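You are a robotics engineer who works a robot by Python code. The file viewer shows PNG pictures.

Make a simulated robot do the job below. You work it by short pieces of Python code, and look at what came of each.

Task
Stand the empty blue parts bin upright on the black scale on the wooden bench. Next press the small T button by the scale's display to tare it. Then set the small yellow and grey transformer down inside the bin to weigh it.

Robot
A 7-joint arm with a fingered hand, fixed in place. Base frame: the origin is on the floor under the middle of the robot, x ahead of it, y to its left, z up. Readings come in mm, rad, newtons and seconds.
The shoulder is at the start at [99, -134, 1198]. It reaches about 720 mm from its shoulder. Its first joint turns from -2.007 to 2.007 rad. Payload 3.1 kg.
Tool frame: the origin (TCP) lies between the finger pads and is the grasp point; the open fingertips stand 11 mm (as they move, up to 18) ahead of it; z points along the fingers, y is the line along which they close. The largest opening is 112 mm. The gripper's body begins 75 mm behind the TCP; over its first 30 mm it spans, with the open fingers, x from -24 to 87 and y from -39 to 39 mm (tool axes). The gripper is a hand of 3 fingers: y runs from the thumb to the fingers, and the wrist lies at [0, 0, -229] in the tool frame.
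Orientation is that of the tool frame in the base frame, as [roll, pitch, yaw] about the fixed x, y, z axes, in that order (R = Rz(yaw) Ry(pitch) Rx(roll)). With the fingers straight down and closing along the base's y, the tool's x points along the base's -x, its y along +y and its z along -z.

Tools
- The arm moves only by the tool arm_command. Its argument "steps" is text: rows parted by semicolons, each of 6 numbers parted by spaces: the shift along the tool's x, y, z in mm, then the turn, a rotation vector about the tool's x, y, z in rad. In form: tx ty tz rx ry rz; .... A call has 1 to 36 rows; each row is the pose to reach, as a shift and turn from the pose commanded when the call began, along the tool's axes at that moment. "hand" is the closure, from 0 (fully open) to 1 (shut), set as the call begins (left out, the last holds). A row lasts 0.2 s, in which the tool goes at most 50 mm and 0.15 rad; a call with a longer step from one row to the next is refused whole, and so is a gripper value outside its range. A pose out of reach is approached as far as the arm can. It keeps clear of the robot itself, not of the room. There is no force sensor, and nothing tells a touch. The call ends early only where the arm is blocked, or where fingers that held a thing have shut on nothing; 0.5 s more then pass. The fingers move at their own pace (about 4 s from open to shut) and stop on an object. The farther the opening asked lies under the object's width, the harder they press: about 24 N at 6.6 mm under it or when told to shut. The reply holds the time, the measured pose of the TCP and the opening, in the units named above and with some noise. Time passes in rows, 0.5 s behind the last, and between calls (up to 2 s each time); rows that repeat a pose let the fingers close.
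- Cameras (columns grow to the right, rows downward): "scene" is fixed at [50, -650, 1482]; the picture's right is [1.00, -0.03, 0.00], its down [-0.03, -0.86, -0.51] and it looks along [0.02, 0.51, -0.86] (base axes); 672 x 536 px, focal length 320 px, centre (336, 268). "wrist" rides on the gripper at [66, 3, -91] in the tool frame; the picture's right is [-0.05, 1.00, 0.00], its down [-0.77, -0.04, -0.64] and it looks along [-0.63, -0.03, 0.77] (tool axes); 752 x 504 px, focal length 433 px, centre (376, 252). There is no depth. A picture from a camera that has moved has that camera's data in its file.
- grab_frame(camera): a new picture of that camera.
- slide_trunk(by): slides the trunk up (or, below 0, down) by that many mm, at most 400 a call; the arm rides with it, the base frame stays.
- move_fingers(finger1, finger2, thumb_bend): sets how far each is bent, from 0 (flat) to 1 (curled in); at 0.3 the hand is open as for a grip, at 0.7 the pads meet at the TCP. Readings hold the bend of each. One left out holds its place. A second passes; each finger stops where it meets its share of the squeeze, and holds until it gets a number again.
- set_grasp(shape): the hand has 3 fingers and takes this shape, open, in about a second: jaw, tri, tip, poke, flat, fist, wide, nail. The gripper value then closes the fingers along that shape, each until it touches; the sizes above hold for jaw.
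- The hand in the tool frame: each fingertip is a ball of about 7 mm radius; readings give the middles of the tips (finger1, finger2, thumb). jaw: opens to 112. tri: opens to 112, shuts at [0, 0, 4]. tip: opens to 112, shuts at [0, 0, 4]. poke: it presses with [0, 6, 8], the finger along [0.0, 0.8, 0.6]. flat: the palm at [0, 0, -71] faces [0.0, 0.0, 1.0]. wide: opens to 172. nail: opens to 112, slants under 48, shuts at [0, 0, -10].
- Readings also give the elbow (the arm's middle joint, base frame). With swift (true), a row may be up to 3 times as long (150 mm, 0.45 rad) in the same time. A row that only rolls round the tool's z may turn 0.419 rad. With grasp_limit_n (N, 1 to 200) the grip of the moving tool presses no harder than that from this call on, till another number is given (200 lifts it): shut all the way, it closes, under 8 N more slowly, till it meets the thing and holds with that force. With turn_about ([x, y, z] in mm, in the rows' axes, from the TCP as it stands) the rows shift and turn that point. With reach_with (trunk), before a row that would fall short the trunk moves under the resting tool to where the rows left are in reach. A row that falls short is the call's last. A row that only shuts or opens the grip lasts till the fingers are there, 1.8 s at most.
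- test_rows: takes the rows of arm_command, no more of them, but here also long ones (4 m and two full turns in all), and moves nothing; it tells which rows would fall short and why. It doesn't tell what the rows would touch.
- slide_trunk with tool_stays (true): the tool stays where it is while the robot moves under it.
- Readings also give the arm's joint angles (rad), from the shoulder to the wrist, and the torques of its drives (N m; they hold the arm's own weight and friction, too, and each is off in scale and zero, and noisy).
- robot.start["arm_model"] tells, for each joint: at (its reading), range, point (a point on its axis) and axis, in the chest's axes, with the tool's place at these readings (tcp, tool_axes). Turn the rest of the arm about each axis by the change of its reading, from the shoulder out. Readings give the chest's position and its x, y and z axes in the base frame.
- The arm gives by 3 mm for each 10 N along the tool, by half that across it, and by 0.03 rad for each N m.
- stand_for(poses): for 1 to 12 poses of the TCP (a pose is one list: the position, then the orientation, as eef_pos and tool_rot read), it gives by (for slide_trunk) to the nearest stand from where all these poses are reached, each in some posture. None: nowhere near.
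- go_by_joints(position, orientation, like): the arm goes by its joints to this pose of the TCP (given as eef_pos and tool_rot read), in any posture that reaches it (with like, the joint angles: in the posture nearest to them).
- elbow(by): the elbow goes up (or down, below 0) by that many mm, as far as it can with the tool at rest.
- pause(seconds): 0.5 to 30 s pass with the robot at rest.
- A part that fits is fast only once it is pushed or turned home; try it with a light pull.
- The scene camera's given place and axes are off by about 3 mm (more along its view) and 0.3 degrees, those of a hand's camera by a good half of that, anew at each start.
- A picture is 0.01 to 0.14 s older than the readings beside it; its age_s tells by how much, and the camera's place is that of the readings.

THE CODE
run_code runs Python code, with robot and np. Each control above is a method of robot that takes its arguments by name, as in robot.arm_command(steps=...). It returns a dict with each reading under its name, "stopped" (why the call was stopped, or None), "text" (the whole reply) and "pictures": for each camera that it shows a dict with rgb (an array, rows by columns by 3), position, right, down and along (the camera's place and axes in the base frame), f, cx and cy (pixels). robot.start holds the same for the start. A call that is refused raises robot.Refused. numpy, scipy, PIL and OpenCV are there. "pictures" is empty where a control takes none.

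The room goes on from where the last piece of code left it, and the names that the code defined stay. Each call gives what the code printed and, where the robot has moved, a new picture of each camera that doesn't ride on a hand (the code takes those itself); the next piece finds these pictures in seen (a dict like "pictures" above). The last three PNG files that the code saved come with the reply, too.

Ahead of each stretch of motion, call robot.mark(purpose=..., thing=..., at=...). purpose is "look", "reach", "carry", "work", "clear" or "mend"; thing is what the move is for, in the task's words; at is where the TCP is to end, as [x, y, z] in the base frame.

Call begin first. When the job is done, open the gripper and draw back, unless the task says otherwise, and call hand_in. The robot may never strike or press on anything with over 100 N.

Request:
begin()

```text
The code runs in /workdir/runs/start0.
time_s: 0.0
eef_pos: [-73.3, -405.9, 1149.9]
tool_rot: [3.14, 0.002, 3.141]
grip_width: 111.6
shape: jaw
bend: [0.3, 0.3, 0.3]
fingertips: [[10.5, 61.4, 4.8], [-9.7, 61.7, 5.2], [0.5, -62.8, 4.2]]
joint angles: [1.288, 0.852, 0.279, 1.688, 0.0, 1.175, 2.573]
joint torques: [-0.09, 0.2, -5.97, -3.42, -0.02, -0.02, -0.01]
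elbow: [47.6, -216.1, 1437.3]
trunk travel left (down, up): [-795.0, 195.0]
chest position: [0.1, -2.1, 1217.3]
chest axes: [[1.0, 0.0004, 0.001], [-0.0004, 1.0, 0.0012], [-0.001, -0.0013, 1.0]]
at 0 s; pictures: scene
```

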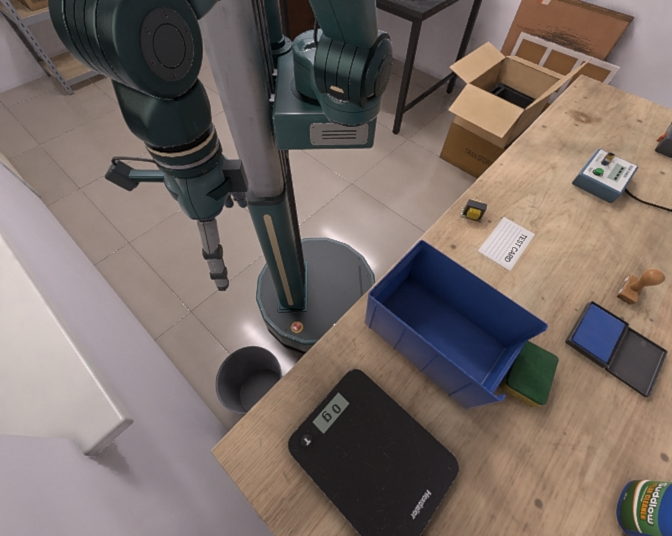

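```python
import json
s=robot.start
print({k:v for k,v in s.items() if k not in('pictures',)})
for k,p in s['pictures'].items():
    print(k,{a:b for a,b in p.items() if a!='rgb'})
from PIL import Image
r=robot.grab_frame(camera='scene'); sc=r['pictures']['scene']
print({a:b for a,b in sc.items() if a!='rgb'})
Image.fromarray(sc['rgb']).resize((1344*1,1072),Image.LANCZOS).save('scene0.png')
r=robot.grab_frame(camera='wrist'); w0=r['pictures']['wrist']
print({a:b for a,b in w0.items() if a!='rgb'})
Image.fromarray(w0['rgb']).save('w0.png')
```

```text
{'stopped': None, 'text': 'time_s: 0.0\neef_pos: [-73.3, -405.9, 1149.9]\ntool_rot: [3.14, 0.002, 3.141]\ngrip_width: 111.6\nshape: jaw\nbend: [0.3, 0.3, 0.3]\nfingertips: [[10.5, 61.4, 4.8], [-9.7, 61.7, 5.2], [0.5, -62.8, 4.2]]\njoint angles: [1.288, 0.852, 0.279, 1.688, 0.0, 1.175, 2.573]\njoint torques: [-0.09, 0.2, -5.97, -3.42, -0.02, -0.02, -0.01]\nelbow: [47.6, -216.1, 1437.3]\ntrunk travel left (down, up): [-795.0, 195.0]\nchest position: [0.1, -2.1, 1217.3]\nchest axes: [[1.0, 0.0004, 0.001], [-0.0004, 1.0, 0.0012], [-0.001, -0.0013, 1.0]]', 'time_s': 0.0, 'eef_pos': [-73.3, -405.9, 1149.9], 'tool_rot': [3.14, 0.002, 3.141], 'grip_width': 111.6, 'shape': 'jaw', 'bend': [0.3, 0.3, 0.3], 'fingertips': [[10.5, 61.4, 4.8], [-9.7, 61.7, 5.2], [0.5, -62.8, 4.2]], 'joint angles': [1.288, 0.852, 0.279, 1.688, 0.0, 1.175, 2.573], 'joint torques': [-0.09, 0.2, -5.97, -3.42, -0.02, -0.02, -0.01], 'elbow': [47.6, -216.1, 1437.3], 'trunk travel left (down, up)': [-795.0, 195.0], 'chest position': [0.1, -2.1, 1217.3], 'chest axes': [[1.0, 0.0004, 0.001], [-0.0004, 1.0, 0.0012], [-0.001, -0.0013, 1.0]], 'arm_model': {'at': [1.28735, 0.85224, 0.27978, 1.68738, 0.0, 1.17426, 2.57244], 'range': [[-1.95477, 1.95477], [-2.35619, 2.35619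], [-0.31416, 2.70526], [0.03491, 2.56563], [-2.86234, 2.86234], [-2.00713, 2.00713], [-3.00197, 3.00197]], 'point': [[61.1, 1.4, -100.0], [100.4, -132.9, -19.8], [100.4, -132.9, 0.2], [48.3, -214.5, 217.4], [5.2, -281.9, 220.3], [-71.6, -402.0, 160.9], [-71.7, -402.1, 90.9]], 'axis': [[-0.001, -0.0012, -1.0], [-0.001, -0.0012, -1.0], [0.8426, -0.5386, -0.0002], [0.8426, -0.5386, -0.0002], [-0.4972, -0.7777, -0.3847], [0.8425, -0.5386, -0.0001], [-0.001, -0.0013, -1.0]], 'slides': [False, False, False, False, False, False, False], 'tcp': [-71.8, -402.3, -67.8], 'tool_axes': [[-1.0, -0.0003, 0.001], [-0.0003, 1.0, -0.0013], [-0.001, -0.0013, -1.0]]}}
scene {'position': array([  50., -650., 1482.]), 'right': array([ 0.9994, -0.0346,  0.    ]), 'down': array([-0.0297, -0.8591, -0.511 ]), 'along': array([ 0.0177,  0.5107, -0.8596]), 'f': 320.0, 'cx': 336.0, 'cy': 268.0, 'age_s': 0.074}
wrist {'position': array([-139.9, -402.8, 1239.4]), 'right': array([4.740e-02, 9.988e-01, 1.000e-04]), 'down': array([ 0.7693, -0.0365,  0.6379]), 'along': array([ 0.6372, -0.0301, -0.7702]), 'f': 432.6, 'cx': 376.0, 'cy': 252.0, 'age_s': 0.055}
{'position': array([  50., -650., 1482.]), 'right': array([ 0.9994, -0.0346,  0.    ]), 'down': array([-0.0297, -0.8591, -0.511 ]), 'along': array([ 0.0177,  0.5107, -0.8596]), 'f': 320.0, 'cx': 336.0, 'cy': 268.0, 'age_s': 0.074}
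{'position': array([-139.9, -402.8, 1239.4]), 'right': array([4.740e-02, 9.988e-01, 1.000e-04]), 'down': array([ 0.7693, -0.0365,  0.6379]), 'along': array([ 0.6372, -0.0301, -0.7702]), 'f': 432.6, 'cx': 376.0, 'cy': 252.0, 'age_s': 0.055}
at 0 s; pictures: scene0.png, w0.png
```

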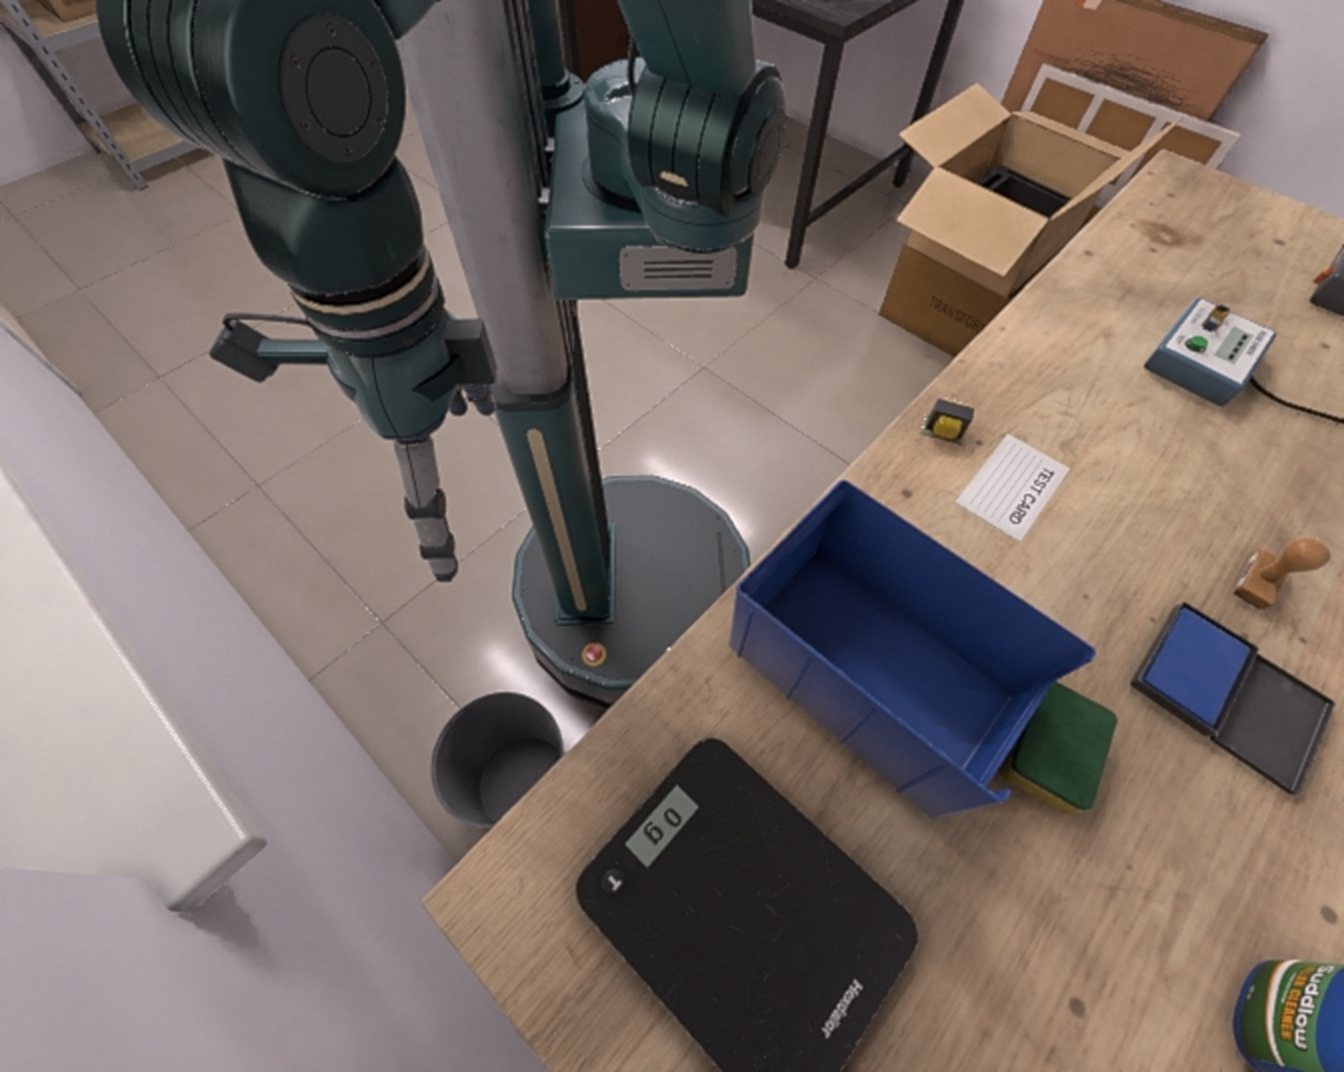

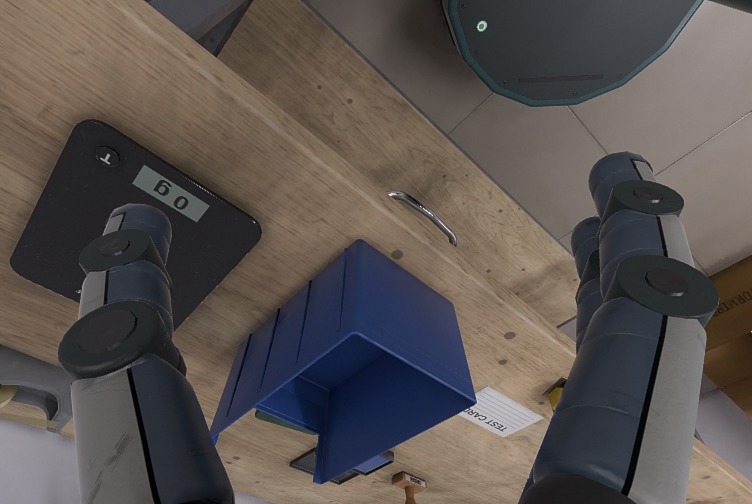

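```python
from PIL import ImageDraw
from scipy.spatial.transform import Rotation as Rot
def avg(cam,n=6):
    ps=[robot.grab_frame(camera=cam)['pictures'][cam] for _ in range(n)]
    p=dict(ps[-1]); p['rgb']=np.mean([q['rgb'].astype(float) for q in ps],0).round().astype(np.uint8)
    for k in ('position','right','down','along'): p[k]=np.mean([q[k] for q in ps],0)
    return p
def crop(p,x0,y0,x1,y1,k,name,pts=(),gamma=1.0,step=10,lines=()):
    a=(255*(p['rgb']/255.)**gamma).astype(np.uint8)
    im=Image.fromarray(a).crop((x0,y0,x1,y1)).resize(((x1-x0)*k,(y1-y0)*k),Image.BICUBIC)
    d=ImageDraw.Draw(im)
    for x in range((x0//step+1)*step,x1,step):
        d.line([((x-x0)*k,0),((x-x0)*k,6)],fill='yellow'); d.text(((x-x0)*k-8,7),str(x),fill='yellow')
    for y in range((y0//step+1)*step,y1,step):
        d.line([(0,(y-y0)*k),(6,(y-y0)*k)],fill='yellow'); d.text((8,(y-y0)*k-5),str(y),fill='yellow')
    for u,v in pts:
        X,Y=(u-x0)*k,(v-y0)*k
        d.line([(X-5,Y),(X+5,Y)],fill='red'); d.line([(X,Y-5),(X,Y+5)],fill='red')
    for (u,v),(u2,v2) in lines:
        d.line([((u-x0)*k,(v-y0)*k),((u2-x0)*k,(v2-y0)*k)],fill='red')
    im.save(name)
def ray(p,u,v):
    d=np.array(p['along'])+(u-p['cx'])/p['f']*np.array(p['right'])+(v-p['cy'])/p['f']*np.array(p['down'])
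    return np.array(p['position'],float),d/np.linalg.norm(d)
def onz(p,u,v,z):
    o,d=ray(p,u,v); return o+d*(z-o[2])/d[2]
def proj(p,X):
    q=np.array(X)-p['position']; z=q@p['along']
    return (p['cx']+p['f']*(q@p['right'])/z,p['cy']+p['f']*(q@p['down'])/z)
def tri(*obs):
    A=np.zeros((3,3));b=np.zeros(3);rs=[]
    for p,u,v in obs:
        o,d=ray(p,u,v);M=np.eye(3)-np.outer(d,d);A+=M;b+=M@o;rs.append((M,o))
    X=np.linalg.solve(A,b)
    return X.round(1),[round(float(np.linalg.norm(M@(X-o))),1) for M,o in rs]
np.set_printoptions(suppress=True,precision=3)
sc=avg('scene');w0=avg('wrist')
crop(sc,350,225,570,420,5,'a.png',gamma=.75)
crop(w0,190,225,490,500,4,'b.png',gamma=.7)
crop(sc,275,355,475,536,5,'c.png',gamma=.7)
```

```text
at 0 s; pictures: a.png, b.png, c.png
```

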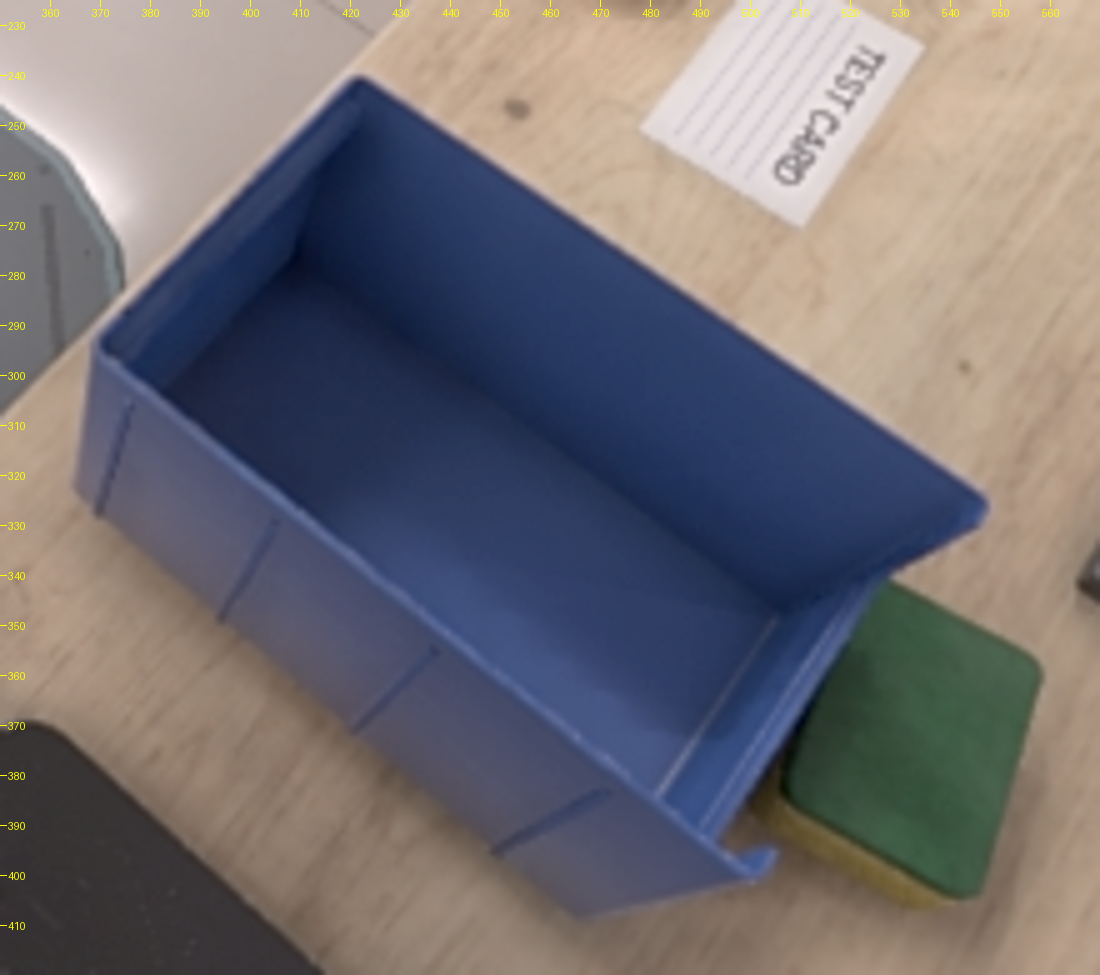

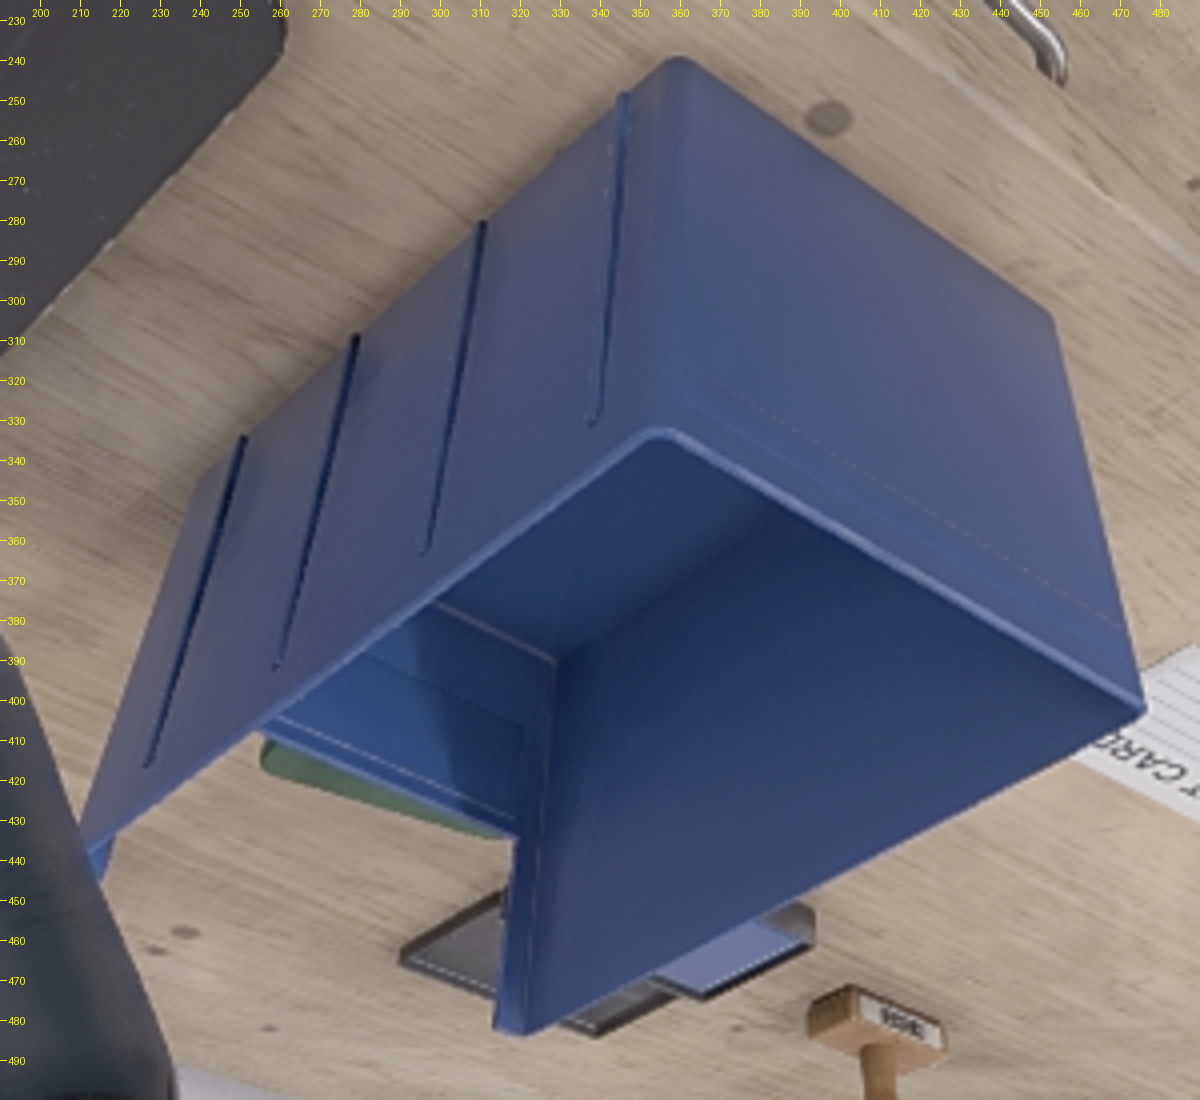

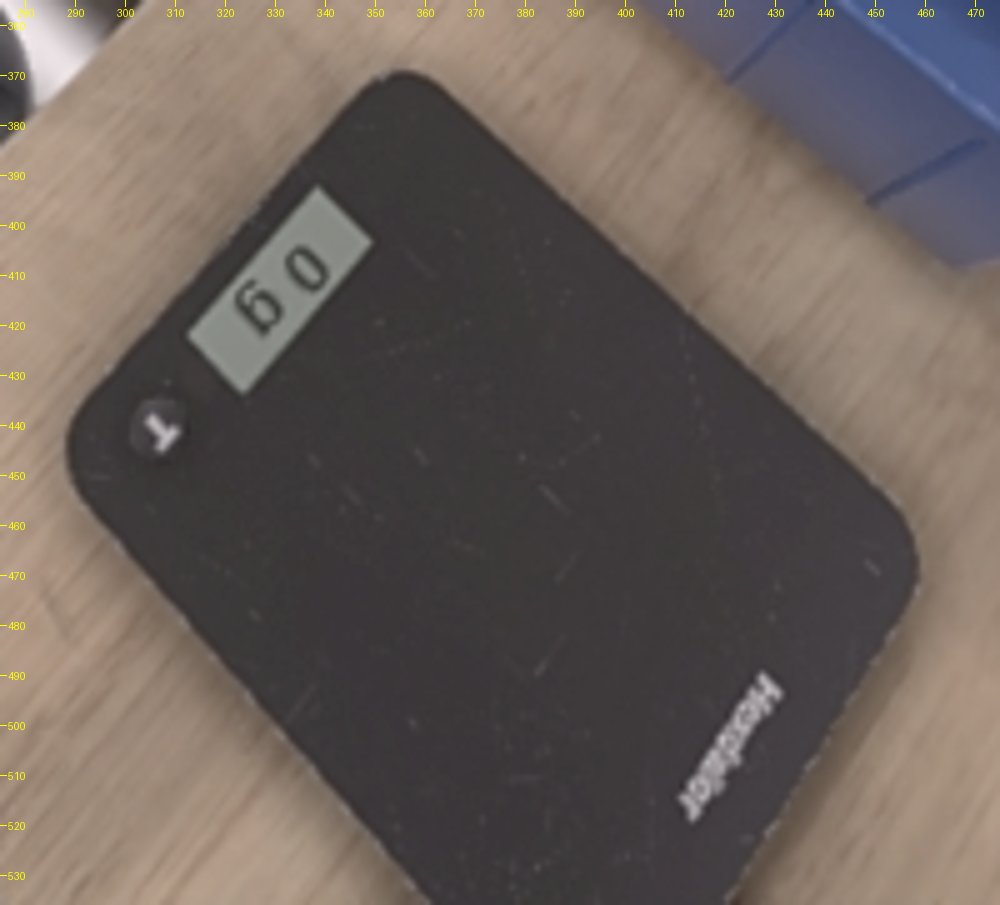

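```python
crop(w0,0,100,280,340,4,'a.png',gamma=.7)
crop(sc,445,180,545,280,10,'b.png',gamma=.8)
crop(w0,440,360,590,460,7,'c.png',gamma=.8)
```

```text
at 0 s; pictures: a.png, b.png, c.png
```

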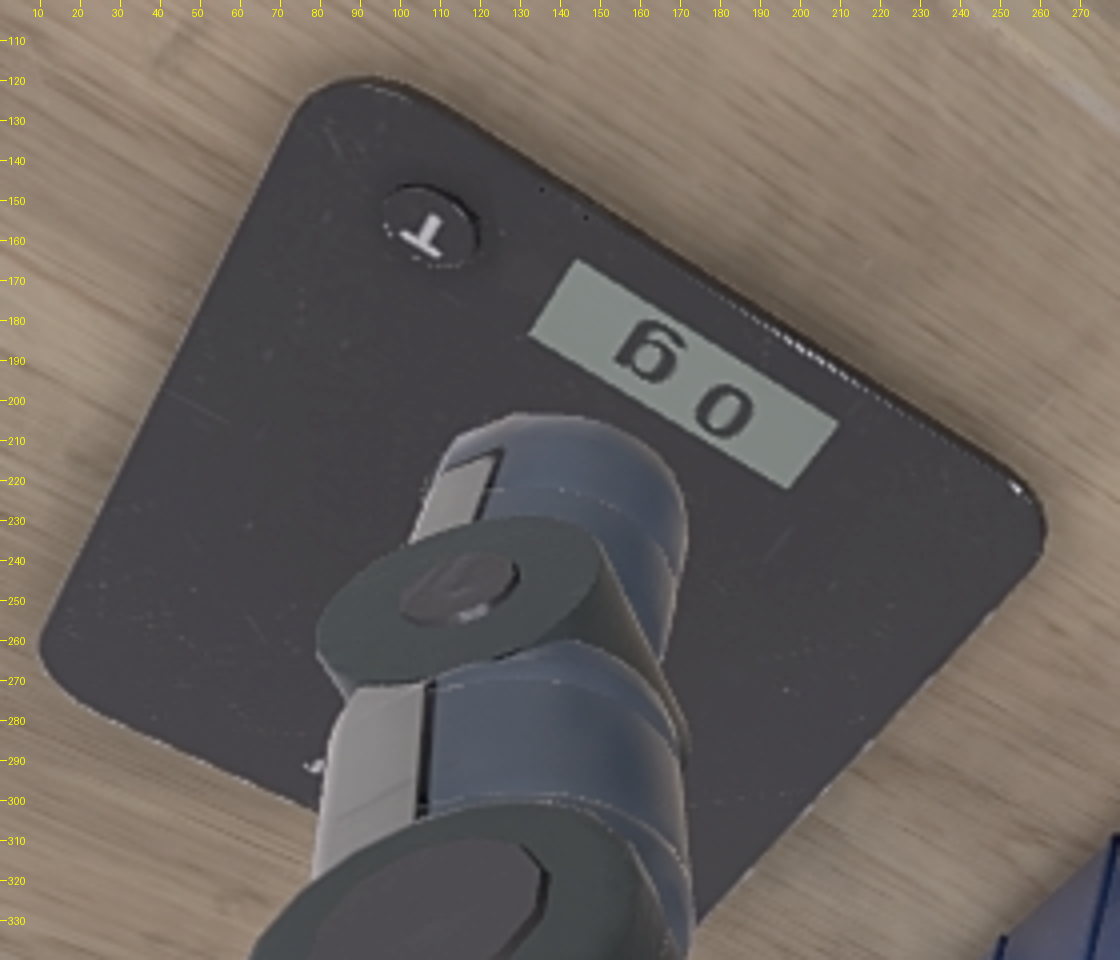

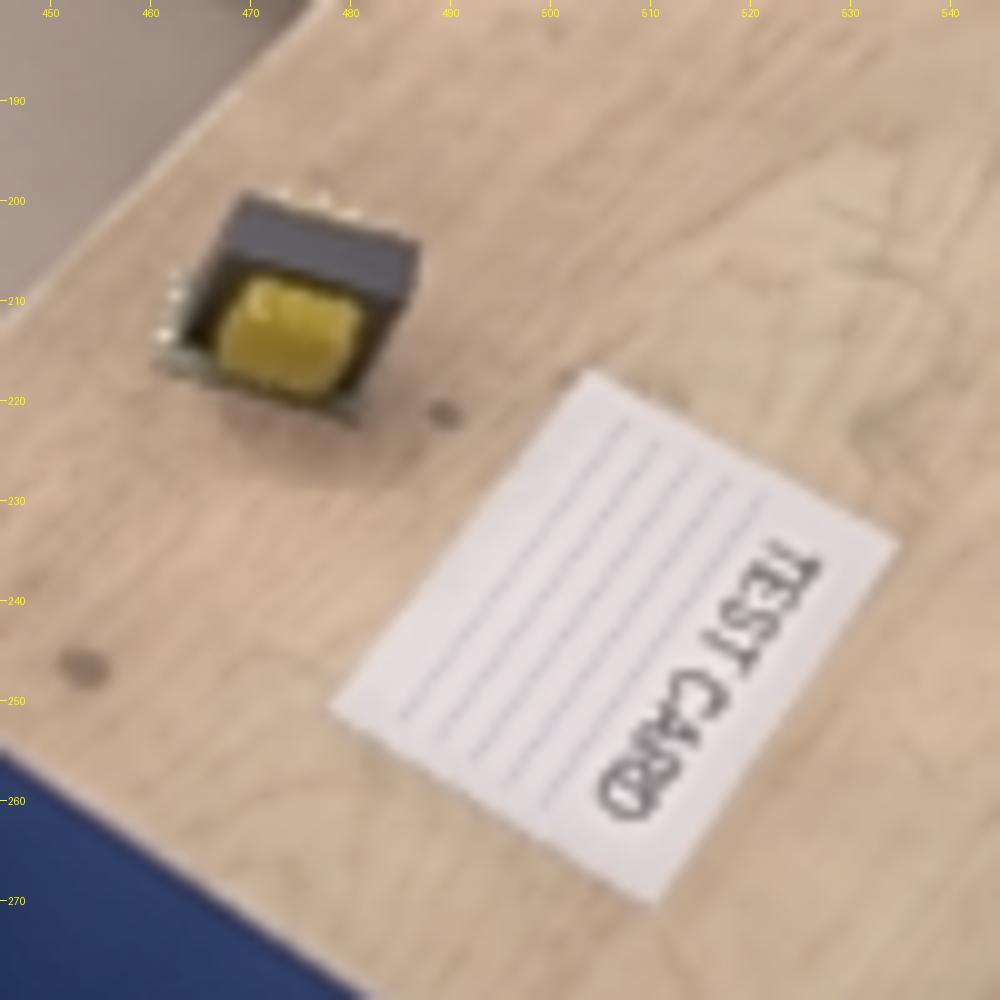

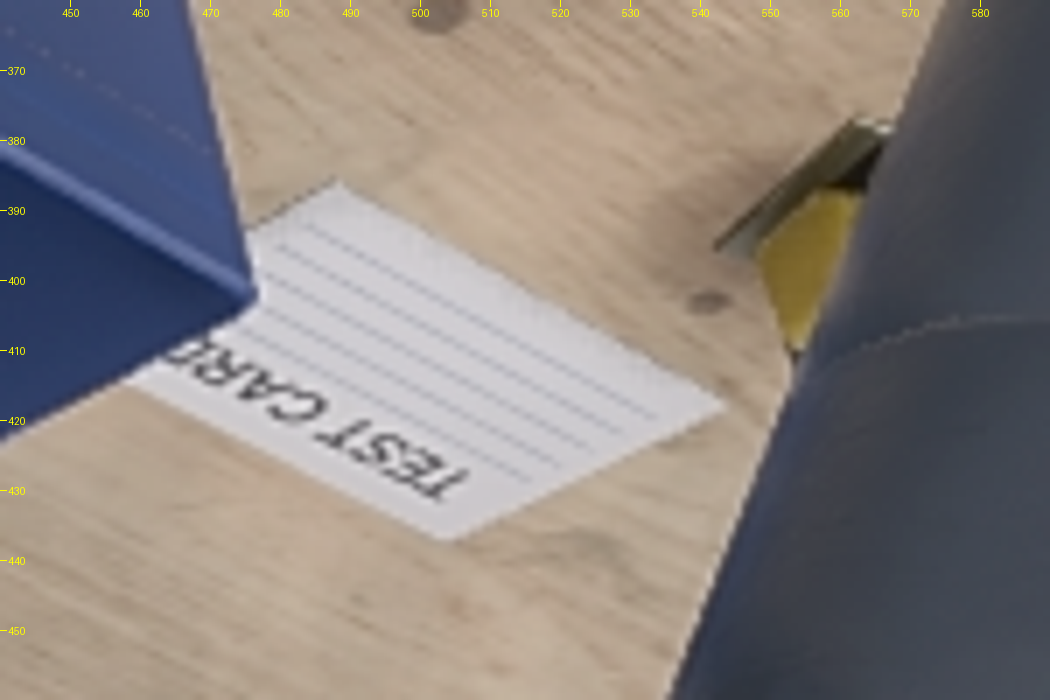

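```python
M={
'card1':((477.7,250.8),(488,385.7)),
'card2':((503.8,216.5),(544,418)),
'card3':((535.2,234.3),(503.5,437.7)),
'knot':((489.3,221.4),(541.2,403)),
'knot2':((453.2,246.8),(502.3,361.8)),
'T':((306.8,440.7),(107.4,157)),
'd1':((312.3,421.8),(144,164.5)),
'd2':((323.5,434),(131.8,183.3)),
'd3':((349.8,403.2),(197,222.3)),
'd4':((338.4,391.9),(209.8,205.7)),
'binTopBackNear':((370.3,294.5),(355,332.5)),
'binTopBackFar':((421.7,240.5),(476,402)),
'binTopFrontFar':((547.5,326),(321,483.5)),
'binTopFrontNear':((501,401),(210,439)),
'binBotBackNear':((365,323.5),(359.5,239)),
'binBotFrontNear':((466,408.7),(239.5,345)),
'rib1b':((369.5,328.5),(346.5,248)),
'rib2b':((393.8,349.3),(310.7,280)),
'rib3b':((420.3,371.8),(279,308.5)),
'rib4b':((448.3,396),(250.7,334)),
'rib4t':((471.7,383),(226.7,416.5)),
'floorFar':((505.5,348.5),(328.8,390.3)),
}
P={}
for k,(a,b) in M.items():
    X,e=tri((sc,*a),(w0,*b));P[k]=X;print(k,X,e)
```

```text
card1 [ 366.3 -279.   912.3] [0.2, 0.2]
card2 [ 449.  -189.7  914.2] [0.3, 0.3]
card3 [ 504.3 -240.1  913.2] [0.6, 0.6]
knot [ 414.2 -199.7  911. ] [0.0, 0.0]
knot2 [ 316.4 -266.7  911.5] [0.1, 0.1]
T [   8.3 -624.   928. ] [2.5, 2.5]
d1 [  16.5 -598.1  927.3] [2.5, 2.5]
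d2 [  33.7 -615.7  926.1] [2.4, 2.4]
d3 [  76.1 -573.3  926.3] [1.6, 1.6]
d4 [  58.2 -555.9  928.1] [1.4, 1.4]
binTopBackNear [ 111.7 -430.6 1028.6] [0.3, 0.3]
binTopBackFar [ 209.7 -330.9 1029.6] [0.0, 0.0]
binTopFrontFar [ 371.6 -490.5 1028.2] [1.3, 1.3]
binTopFrontNear [ 273.7 -590.8 1023.6] [1.4, 1.4]
binBotBackNear [ 113.3 -432.2  910.9] [2.0, 2.0]
binBotFrontNear [ 267.  -586.5  911.4] [1.2, 1.2]
rib1b [ 120.  -444.7  916.1] [1.5, 1.5]
rib2b [ 160.  -485.1  916.4] [1.6, 1.6]
rib3b [ 200.8 -525.6  916.1] [1.6, 1.6]
rib4b [ 240.7 -566.2  916.6] [1.9, 1.9]
rib4t [ 242.  -566.1 1018.2] [0.8, 0.8]
floorFar [ 360.5 -490.1  915.5] [1.6, 1.6]
at 0 s; pictures: none, as the robot has not moved
```

```python
zs=926.5
def L(p,pts,z): return np.array([onz(p,u,v,z) for u,v in pts])
# scene scale edges
E={'front':[(293,433),(346,373.5)],'left(+y)':[(367,375.5),(452,453.5)],'right':[(293,456.5),(361,535.5)],'back':[(455.5,481),(420.5,535.5)]}
for k,v in E.items():
    q=L(sc,v,zs);d=q[1]-q[0];print(k,q[:,:2].round(1).tolist(),np.degrees(np.arctan2(d[1],d[0])))
E2={'front':[(110,126.5),(250,219)],'left':[(258,243),(175,330)],'right':[(74,129),(12,254)],'back':[(22,277.5),(78,302)]}
for k,v in E2.items():
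    q=L(w0,v,zs);d=q[1]-q[0];print('w',k,q[:,:2].round(1).tolist(),np.degrees(np.arctan2(d[1],d[0])))
ea=np.array([1,-1,0])/2**.5; eb=np.array([1,1,0])/2**.5
def ab(X): X=np.array(X); return np.array([X@ea,X@eb,X[2]]).round(1)
def xyz(a,b,z): return a*ea+b*eb+np.array([0,0,z])
for k in P: print(k,ab(P[k]))
for k,v in E.items(): print(k,[ab(x) for x in L(sc,v,zs)])
for k,v in E2.items(): print('w',k,[ab(x) for x in L(w0,v,zs)])
print('sponge',[ab(x) for x in L(sc,[(528,341),(558.5,358),(545.5,405),(506,385)],942)])
print('trafo top',[x.round(1) for x in L(sc,[(469.3,199),(487,204),(485.5,210),(467,204.7)],945)])
print('trafo base',tri((sc,461,217),(w0,562,377)),tri((sc,480.5,222.5),(w0,542,395.3)))
print('bench edge',[ab(x) for x in L(sc,[(212,451),(581,75),(272,535)],912)])
print('shoulder',ab([99,-134,1198]),'tcp',ab(s['eef_pos']))
```

```text
front [[-15.2, -614.2], [71.1, -527.7]] 45.04350184014056
left(+y) [[106.3, -532.2], [224.3, -649.9]] -44.93182972084654
right [[-14.2, -645.6], [80.6, -740.7]] -45.10896243628565
back [[221.8, -684.3], [160.9, -743.5]] -135.85016708932764
w front [[-13.8, -610.3], [75.9, -524.4]] 43.771288856987496
w left [[103.0, -523.3], [220.1, -641.9]] -45.36901442114766
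w right [[-13.2, -638.5], [105.1, -757.8]] -45.23816303826106
w back [[135.0, -765.6], [171.6, -727.3]] 46.32678314963685
card1 [456.3  61.7 912.3]
card2 [451.6 183.4 914.2]
card3 [526.4 186.8 913.2]
knot [434.1 151.7 911. ]
knot2 [412.3  35.1 911.5]
T [ 447.1 -435.4  928. ]
d1 [ 434.6 -411.3  927.3]
d2 [ 459.2 -411.5  926.1]
d3 [ 459.2 -351.6  926.3]
d4 [ 434.2 -351.9  928.1]
binTopBackNear [ 383.5 -225.5 1028.6]
binTopBackFar [ 382.3  -85.7 1029.6]
binTopFrontFar [ 609.6  -84.1 1028.2]
binTopFrontNear [ 611.3 -224.2 1023.6]
binBotBackNear [ 385.7 -225.5  910.9]
binBotFrontNear [ 603.5 -225.9  911.4]
rib1b [ 399.3 -229.6  916.1]
rib2b [ 456.2 -229.9  916.4]
rib3b [ 513.6 -229.7  916.1]
rib4b [ 570.6 -230.2  916.6]
rib4t [ 571.4 -229.2 1018.2]
floorFar [601.5 -91.6 915.5]
front [array([ 423.5, -445.1,  926.5]), array([ 423.4, -322.8,  926.5])]
left(+y) [array([ 451.5, -301.1,  926.5]), array([ 618.2, -300.9,  926.5])]
right [array([ 446.5, -466.5,  926.5]), array([ 580.8, -466.8,  926.5])]
back [array([ 640.7, -327. ,  926.5]), array([ 639.5, -412. ,  926.5])]
w front [array([ 421.8, -441.4,  926.5]), array([ 424.5, -317.2,  926.5])]
w left [array([ 442.9, -297.2,  926.5]), array([ 609.6, -298.3,  926.5])]
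w right [array([ 442.2, -460.8,  926.5]), array([ 610.2, -461.5,  926.5])]
w back [array([ 636.9, -445.9,  926.5]), array([ 635.6, -392.9,  926.5])]
sponge [array([618.8, -70.5, 942. ]), array([669.7, -63. , 942. ]), array([ 685.8, -148.2,  942. ]), array([ 626.2, -163. ,  942. ])]
trafo top [array([ 365.6, -161.6,  945. ]), array([ 401.1, -177.7,  945. ]), array([ 393.1, -194.7,  945. ]), array([ 356.3, -178.2,  945. ])]
trafo base (array([ 352.7, -185.1,  911.5]), [0.0, 0.0]) (array([ 392.4, -203.3,  912.5]), [0.0, 0.0])
bench edge [array([ 348.2, -548. ,  912. ]), array([347.6, 893.7, 912. ]), array([ 492.5, -551.6,  912. ])]
shoulder [ 164.8  -24.7 1198. ] tcp [ 235.2 -338.8 1149.9]
at 0 s; pictures: none, as the robot has not moved
```

```python
def RT(r): return Rot.from_euler('xyz',r['tool_rot']).as_matrix(),np.array(r['eef_pos'],float)
R0,t0=RT(s)
def toolplane(p,R,t,u,v,x):
    o,d=ray(p,u,v);o=R.T@(o-t);d=R.T@d
    return (o+d*(x-o[0])/d[0]).round(1)
for x in (9,11,13): print('thumb',[toolplane(w0,R0,t0,u,v,x) for u,v in [(115,247),(107,330)]])
for x in (19,21,23): print('f1',[toolplane(w0,R0,t0,u,v,x) for u,v in [(648,194),(666,280)]])
tips=[proj(w0,R0@np.array(q)+t0) for q in s['fingertips']];print(tips)
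crop(w0,0,120,752,504,2,'a.png',pts=tips,gamma=.7,step=50)
crop(sc,90,60,270,310,4,'b.png',pts=[proj(sc,R0@np.array(q)+t0) for q in s['fingertips']],gamma=.6)
```

```text
thumb [array([  9. , -57.5, -15. ]), array([  9. , -47.5, -39.1])]
thumb [array([ 11. , -55.4, -17.6]), array([ 11. , -45.7, -40.9])]
thumb [array([ 13. , -53.3, -20.2]), array([ 13. , -44. , -42.6])]
f1 [array([ 19. ,  54. , -17.2]), array([ 19. ,  45.3, -41.3])]
f1 [array([ 21. ,  51.9, -20.3]), array([ 21. ,  43.5, -43.3])]
f1 [array([ 23. ,  49.7, -23.3]), array([ 23. ,  41.7, -45.3])]
[(np.float64(623.1440477012427), np.float64(174.7246787858758)), (np.float64(600.5224163963251), np.float64(238.4889062985569)), (np.float64(142.8665301888472), np.float64(227.44940464726466))]
at 0 s; pictures: a.png, b.png
```

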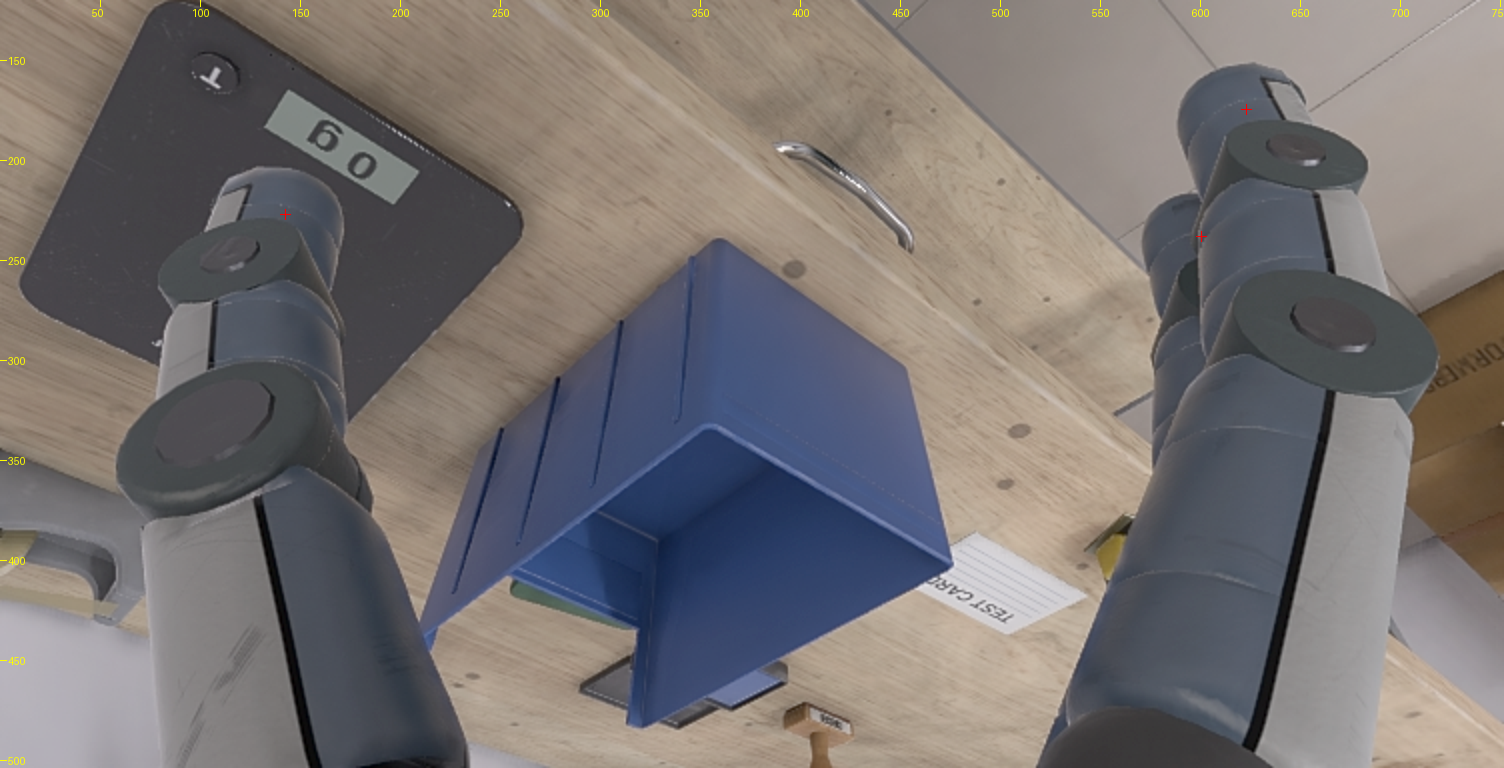

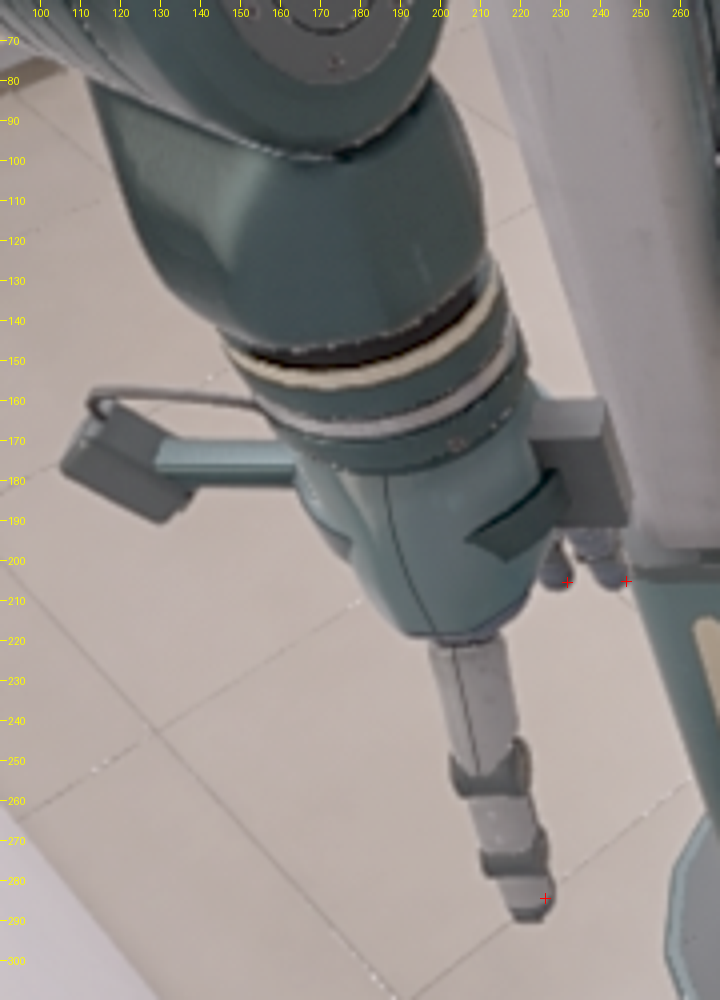

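```python
from scipy.spatial.transform import Slerp
from scipy.optimize import least_squares
def ori(head,la=0,lb=0):
    """tool y heading (deg), wrist leaning la deg toward +a and lb deg toward +b"""
    h=np.radians(head);y=np.array([np.cos(h),np.sin(h),0]);z=np.array([0,0,-1.]);R=np.c_[np.cross(y,z),y,z]
    up=np.array([0,0,1.])
    return Rot.from_rotvec(np.cross(up,ea)*np.radians(la)).as_matrix()@Rot.from_rotvec(np.cross(up,eb)*np.radians(lb)).as_matrix()@R
def eul(R): return Rot.from_matrix(R).as_euler('xyz')
cmd=[t0.copy(),R0.copy()]
def rows_of(poses,base=None):
    t,R=base or cmd
    return '; '.join(' '.join('%.4f'%v for v in np.r_[R.T@(p-t),Rot.from_matrix(R.T@Q).as_rotvec()]) for p,Q in poses)
def path(wps,v=35,w=0.12,blend=0.0,start=None,nmin=2):
    st=start or cmd
    W=[(st[0],st[1])]+[(np.array(p,float),Q) for p,Q in wps]
    c=[max(np.linalg.norm(b[0]-a[0])/v,Rot.from_matrix(a[1].T@b[1]).magnitude()/w,1e-3) for a,b in zip(W,W[1:])]
    S=np.r_[0,np.cumsum(c)];T=S[-1]
    sl=Slerp(S,Rot.from_matrix([q for _,q in W]));PP=np.array([p for p,_ in W])
    n=max(nmin,int(np.ceil(T+1.2)))
    sp=np.ones(n)
    if n>=4: sp[0]=.45;sp[-1]=.35
    ss=np.cumsum(sp)/sp.sum()*T
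    out=[]
    for x in ss:
        x=min(x,T);h=min(blend,x,T-x);xs=np.clip(np.linspace(x-h,x+h,9),0,T)
        out.append((np.array([np.interp(xs,S,PP[:,i]).mean() for i in range(3)]),sl(xs).mean().as_matrix()))
    return out
def show(r):
    print('stopped',r['stopped'],'t',r['time_s'],'pos',r['eef_pos'],'ab',ab(r['eef_pos']),'rot',r['tool_rot'],'w',r['grip_width'])
    print(' q',r['joint angles'],'tau',r['joint torques'],'\n tips',r['fingertips'],'bend',r['bend'],'chest',r['chest position'])
    R,t=RT(r);print(' err',(t-cmd[0]).round(1),Rot.from_matrix(cmd[1].T@R).as_rotvec().round(3))
def run(poses,**kw):
    global last
    r=robot.arm_command(steps=rows_of(poses),**kw);last=r
    cmd[0],cmd[1]=poses[-1][0].copy(),poses[-1][1].copy()
    show(r)
    if r['stopped']: print(r['text'])
    return r
am=s['arm_model'];Cp=np.array(s['chest position']);Ca=np.array(s['chest axes']).T
def fk(q):
    t=np.array(am['tcp']);R=np.array(am['tool_axes']).T
    for i in range(6,-1,-1):
        Q=Rot.from_rotvec(np.array(am['axis'][i])*(q[i]-am['at'][i])).as_matrix();p=np.array(am['point'][i])
        t=Q@(t-p)+p;R=Q@R
    return Ca@t+Cp,Ca@R
rg=np.array(am['range'])
def ik(t,R,q0):
    def f(q):
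        a,B=fk(q);return np.r_[a-t,300*Rot.from_matrix(R.T@B).as_rotvec(),0.5*(q-q0)]
    o=least_squares(f,np.clip(q0,rg[:,0]+.01,rg[:,1]-.01),bounds=(rg[:,0],rg[:,1]));return o.x,np.linalg.norm(o.fun[:6])
Rg=ori(225,0,-12);Rp=ori(135,-12,0)
K=[('pre',xyz(487,-224,1075),Rg),('grasp',xyz(487,-224,977),Rg),('place',xyz(485,-372,992),Rp),('placeup',xyz(485,-372,1070),Rp),('poke',xyz(447,-433,938),ori(135,-25,0)),('trafo',np.array([380,-178,932.]),ori(246)),('in',xyz(553,-365,950),ori(135,-8,20))]
q=np.array(s['joint angles'])
for n,t,R in K:
    q,e=ik(t,R,np.array([1.,0,.8,1,0,1.2,1.5]));wr=t-229*R[:,2]
    print(n,t.round(),q.round(2),round(e,1),'wrist dist',np.hypot(wr[0]-61,wr[1]).round(),wr[2].round())
print(robot.stand_for(poses=[list(map(float,np.r_[t,eul(R)])) for n,t,R in K])['text'])
print(robot.test_rows(steps=rows_of([(t,R) for n,t,R in K]))['text'])
```

```text
pre [ 186. -503. 1075.] [1.31 0.12 0.75 1.27 0.18 1.26 0.86] 0.0 wrist dist 544.0 1299.0
grasp [ 186. -503.  977.] [1.3  0.14 0.96 1.33 0.2  0.99 0.8 ] 0.0 wrist dist 544.0 1201.0
place [  80. -606.  992.] [1.32 0.36 1.09 0.99 0.2  0.94 2.13] 0.0 wrist dist 573.0 1216.0
placeup [  80. -606. 1070.] [1.34 0.33 0.95 0.92 0.18 1.15 2.19] 0.0 wrist dist 573.0 1294.0
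poke [  10. -622.  938.] [1.46 0.43 1.27 0.95 0.56 0.8  1.67] 0.0 wrist dist 567.0 1146.0
trafo [ 380. -178.  932.] [ 0.85 -0.54  0.67  2.33 -0.    0.14  1.68] 0.0 wrist dist 365.0 1161.0
in [ 133. -649.  950.] [ 1.08  0.4   1.31  0.77 -0.27  0.74  2.64] 0.0 wrist dist 582.0 1163.0
by: 0.0
every row is in reach
fingertips at the last pose, as now bent (base frame): [[82.0, -612.0, 940.0], [96.0, -599.0, 933.0], [177.0, -693.0, 955.0]]
at 0 s; pictures: scene
```

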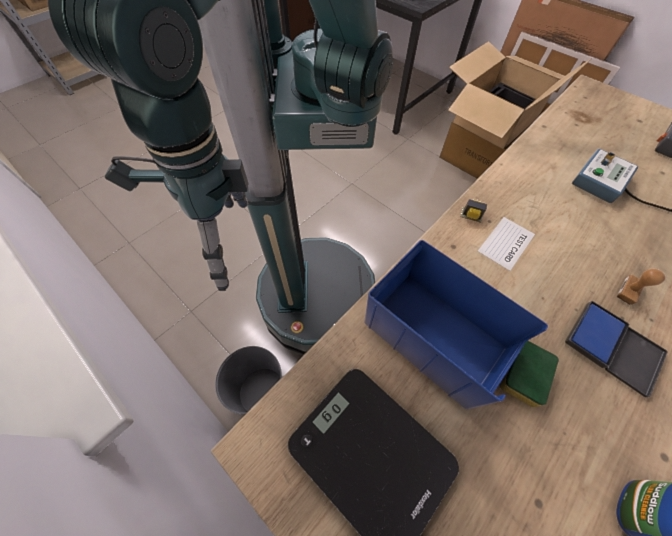

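```python
fl=lambda x:[float(v) for v in x]
robot.mark(purpose='reach',thing='blue parts bin',at=fl(xyz(487,-223,977)))
ps=path([(xyz(487,-223,1070),Rg)],v=38,w=0.135)
print(len(ps),robot.test_rows(steps=rows_of(ps))['text'])
r=run(ps,hand=0.6)
w1=avg('wrist');Image.fromarray(w1['rgb']).save('a.png')
ln=[(proj(w1,xyz(383,-224,1028)),proj(w1,xyz(560,-224,1028))),(proj(w1,xyz(383,-224,1028)),proj(w1,xyz(383,-85,1028)))]
crop(w1,0,0,752,504,2,'b.png',lines=ln,step=50,gamma=.8)
```

```text
19 every row is in reach
fingertips at the last pose, as now bent (base frame): [[152.0, -549.0, 1052.0], [138.0, -535.0, 1052.0], [231.0, -456.0, 1079.0]]
stopped None t 5.0 pos [185.5, -499.6, 1070.3] ab [ 484.4 -222.1 1070.3] rot [-2.936, 0.001, -0.782] w 44.1
 q [1.203, 0.26, 0.752, 1.288, 0.169, 1.234, 0.824] tau [-0.47, 0.47, -8.91, -3.05, 0.11, 0.0, -0.03] 
 tips [[9.8, 29.5, 4.5], [-10.5, 29.7, 3.8], [0.3, -29.2, 2.6]] bend [0.54, 0.54, 0.54] chest [-1.0, -2.4, 1217.8]
 err [-1.2  2.4  0.3] [-0.004 -0.002 -0.003]
at 5 s; pictures: scene, a.png, b.png
```

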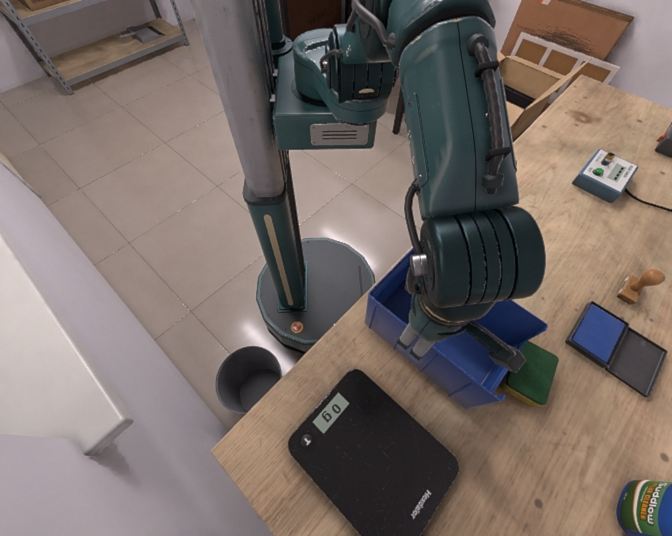

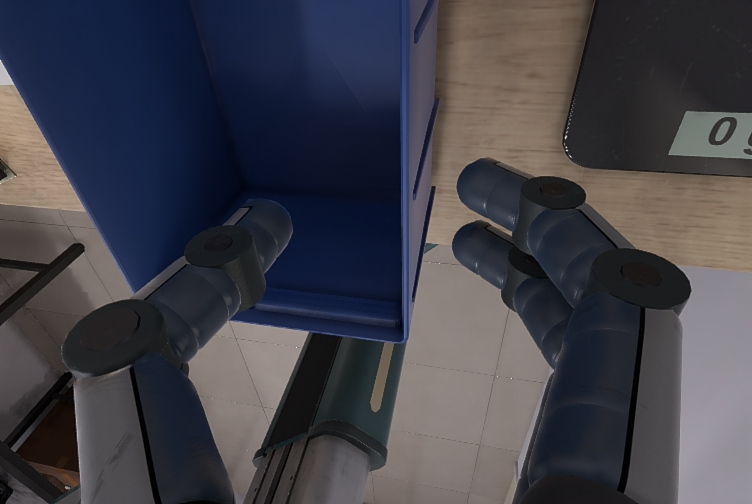

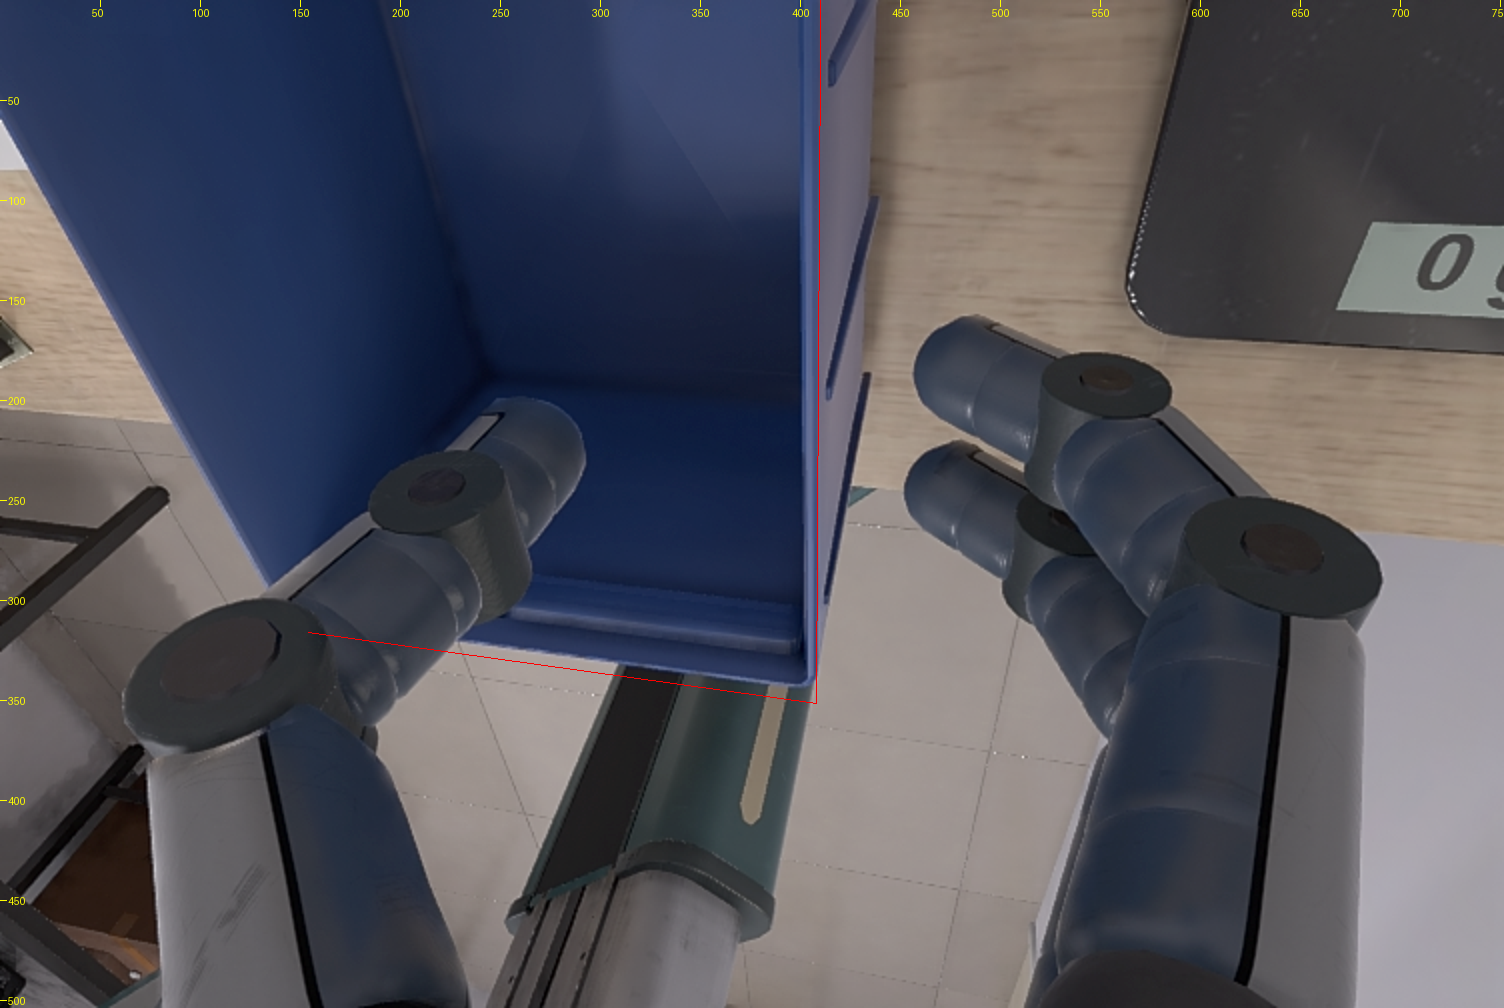

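```python
W1={'binTopBackNear':(404,341),'rib2b':(438.5,98.5),'rib1b':(434.5,186.5),'d3':(686,110.7),'d4':(668,154.7)}
for k,v in W1.items():
    X,e=tri((w0,*M[k][1]),(w1,*v));X2,e2=tri((sc,*M[k][0]),(w1,*v));print(k,ab(X),e,ab(X2),e2)
for k,a,b in [('rib2t',(296.3,363),(414.5,199)),('rib3t',(259,392.5),(416,42.5))]:
    X,e=tri((w0,*a),(w1,*b));print(k,ab(X),e)
print([ab(onz(w1,u,v,1025)) for u,v in [(401,10),(408,10),(402,200),(408,200)]])
rr=[robot.grab_frame(camera='wrist') for _ in range(3)]
print([list(x.keys()) for x in rr][0],[x['pictures']['wrist']['position'] for x in rr])
R1,t1=RT(r)
print('thumb',[toolplane(w1,R1,t1,u,v,9) for u,v in [(218,242),(110,328)]])
```

```text
binTopBackNear [ 387.1 -221.8 1024.8] [0.5, 0.5] [ 381.2 -221.3 1019.8] [0.7, 0.7]
rib2b [ 462.6 -223.9  908.8] [0.6, 0.6] [ 454.5 -221.7  887.3] [0.1, 0.1]
rib1b [ 404.3 -223.9  908.6] [0.4, 0.4] [ 395.4 -222.9  893.4] [0.6, 0.6]
d3 [ 464.4 -348.3  919.8] [1.2, 1.2] [ 459.  -351.5  908.9] [1.1, 1.1]
d4 [ 440.4 -348.6  919.7] [1.1, 1.1] [ 433.3 -351.7  908.5] [1.5, 1.5]
rib2t [ 461.5 -224.8 1014.1] [0.7, 0.7]
rib3t [ 518.8 -224.9 1015.9] [1.0, 1.0]
[array([ 529., -221., 1025.]), array([ 529. , -222.9, 1025. ]), array([ 467.3, -220.9, 1025. ]), array([ 467.5, -223.1, 1025. ])]
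['stopped', 'text', 'taken', 'pictures'] [array([ 219.8, -562.9, 1157.5]), array([ 219.8, -562.9, 1157.5]), array([ 219.8, -562.9, 1157.5])]
thumb [array([  9. , -36.9, -10.9]), array([  9. , -50.1, -36.1])]
at 5 s; pictures: none, as the robot has not moved
```

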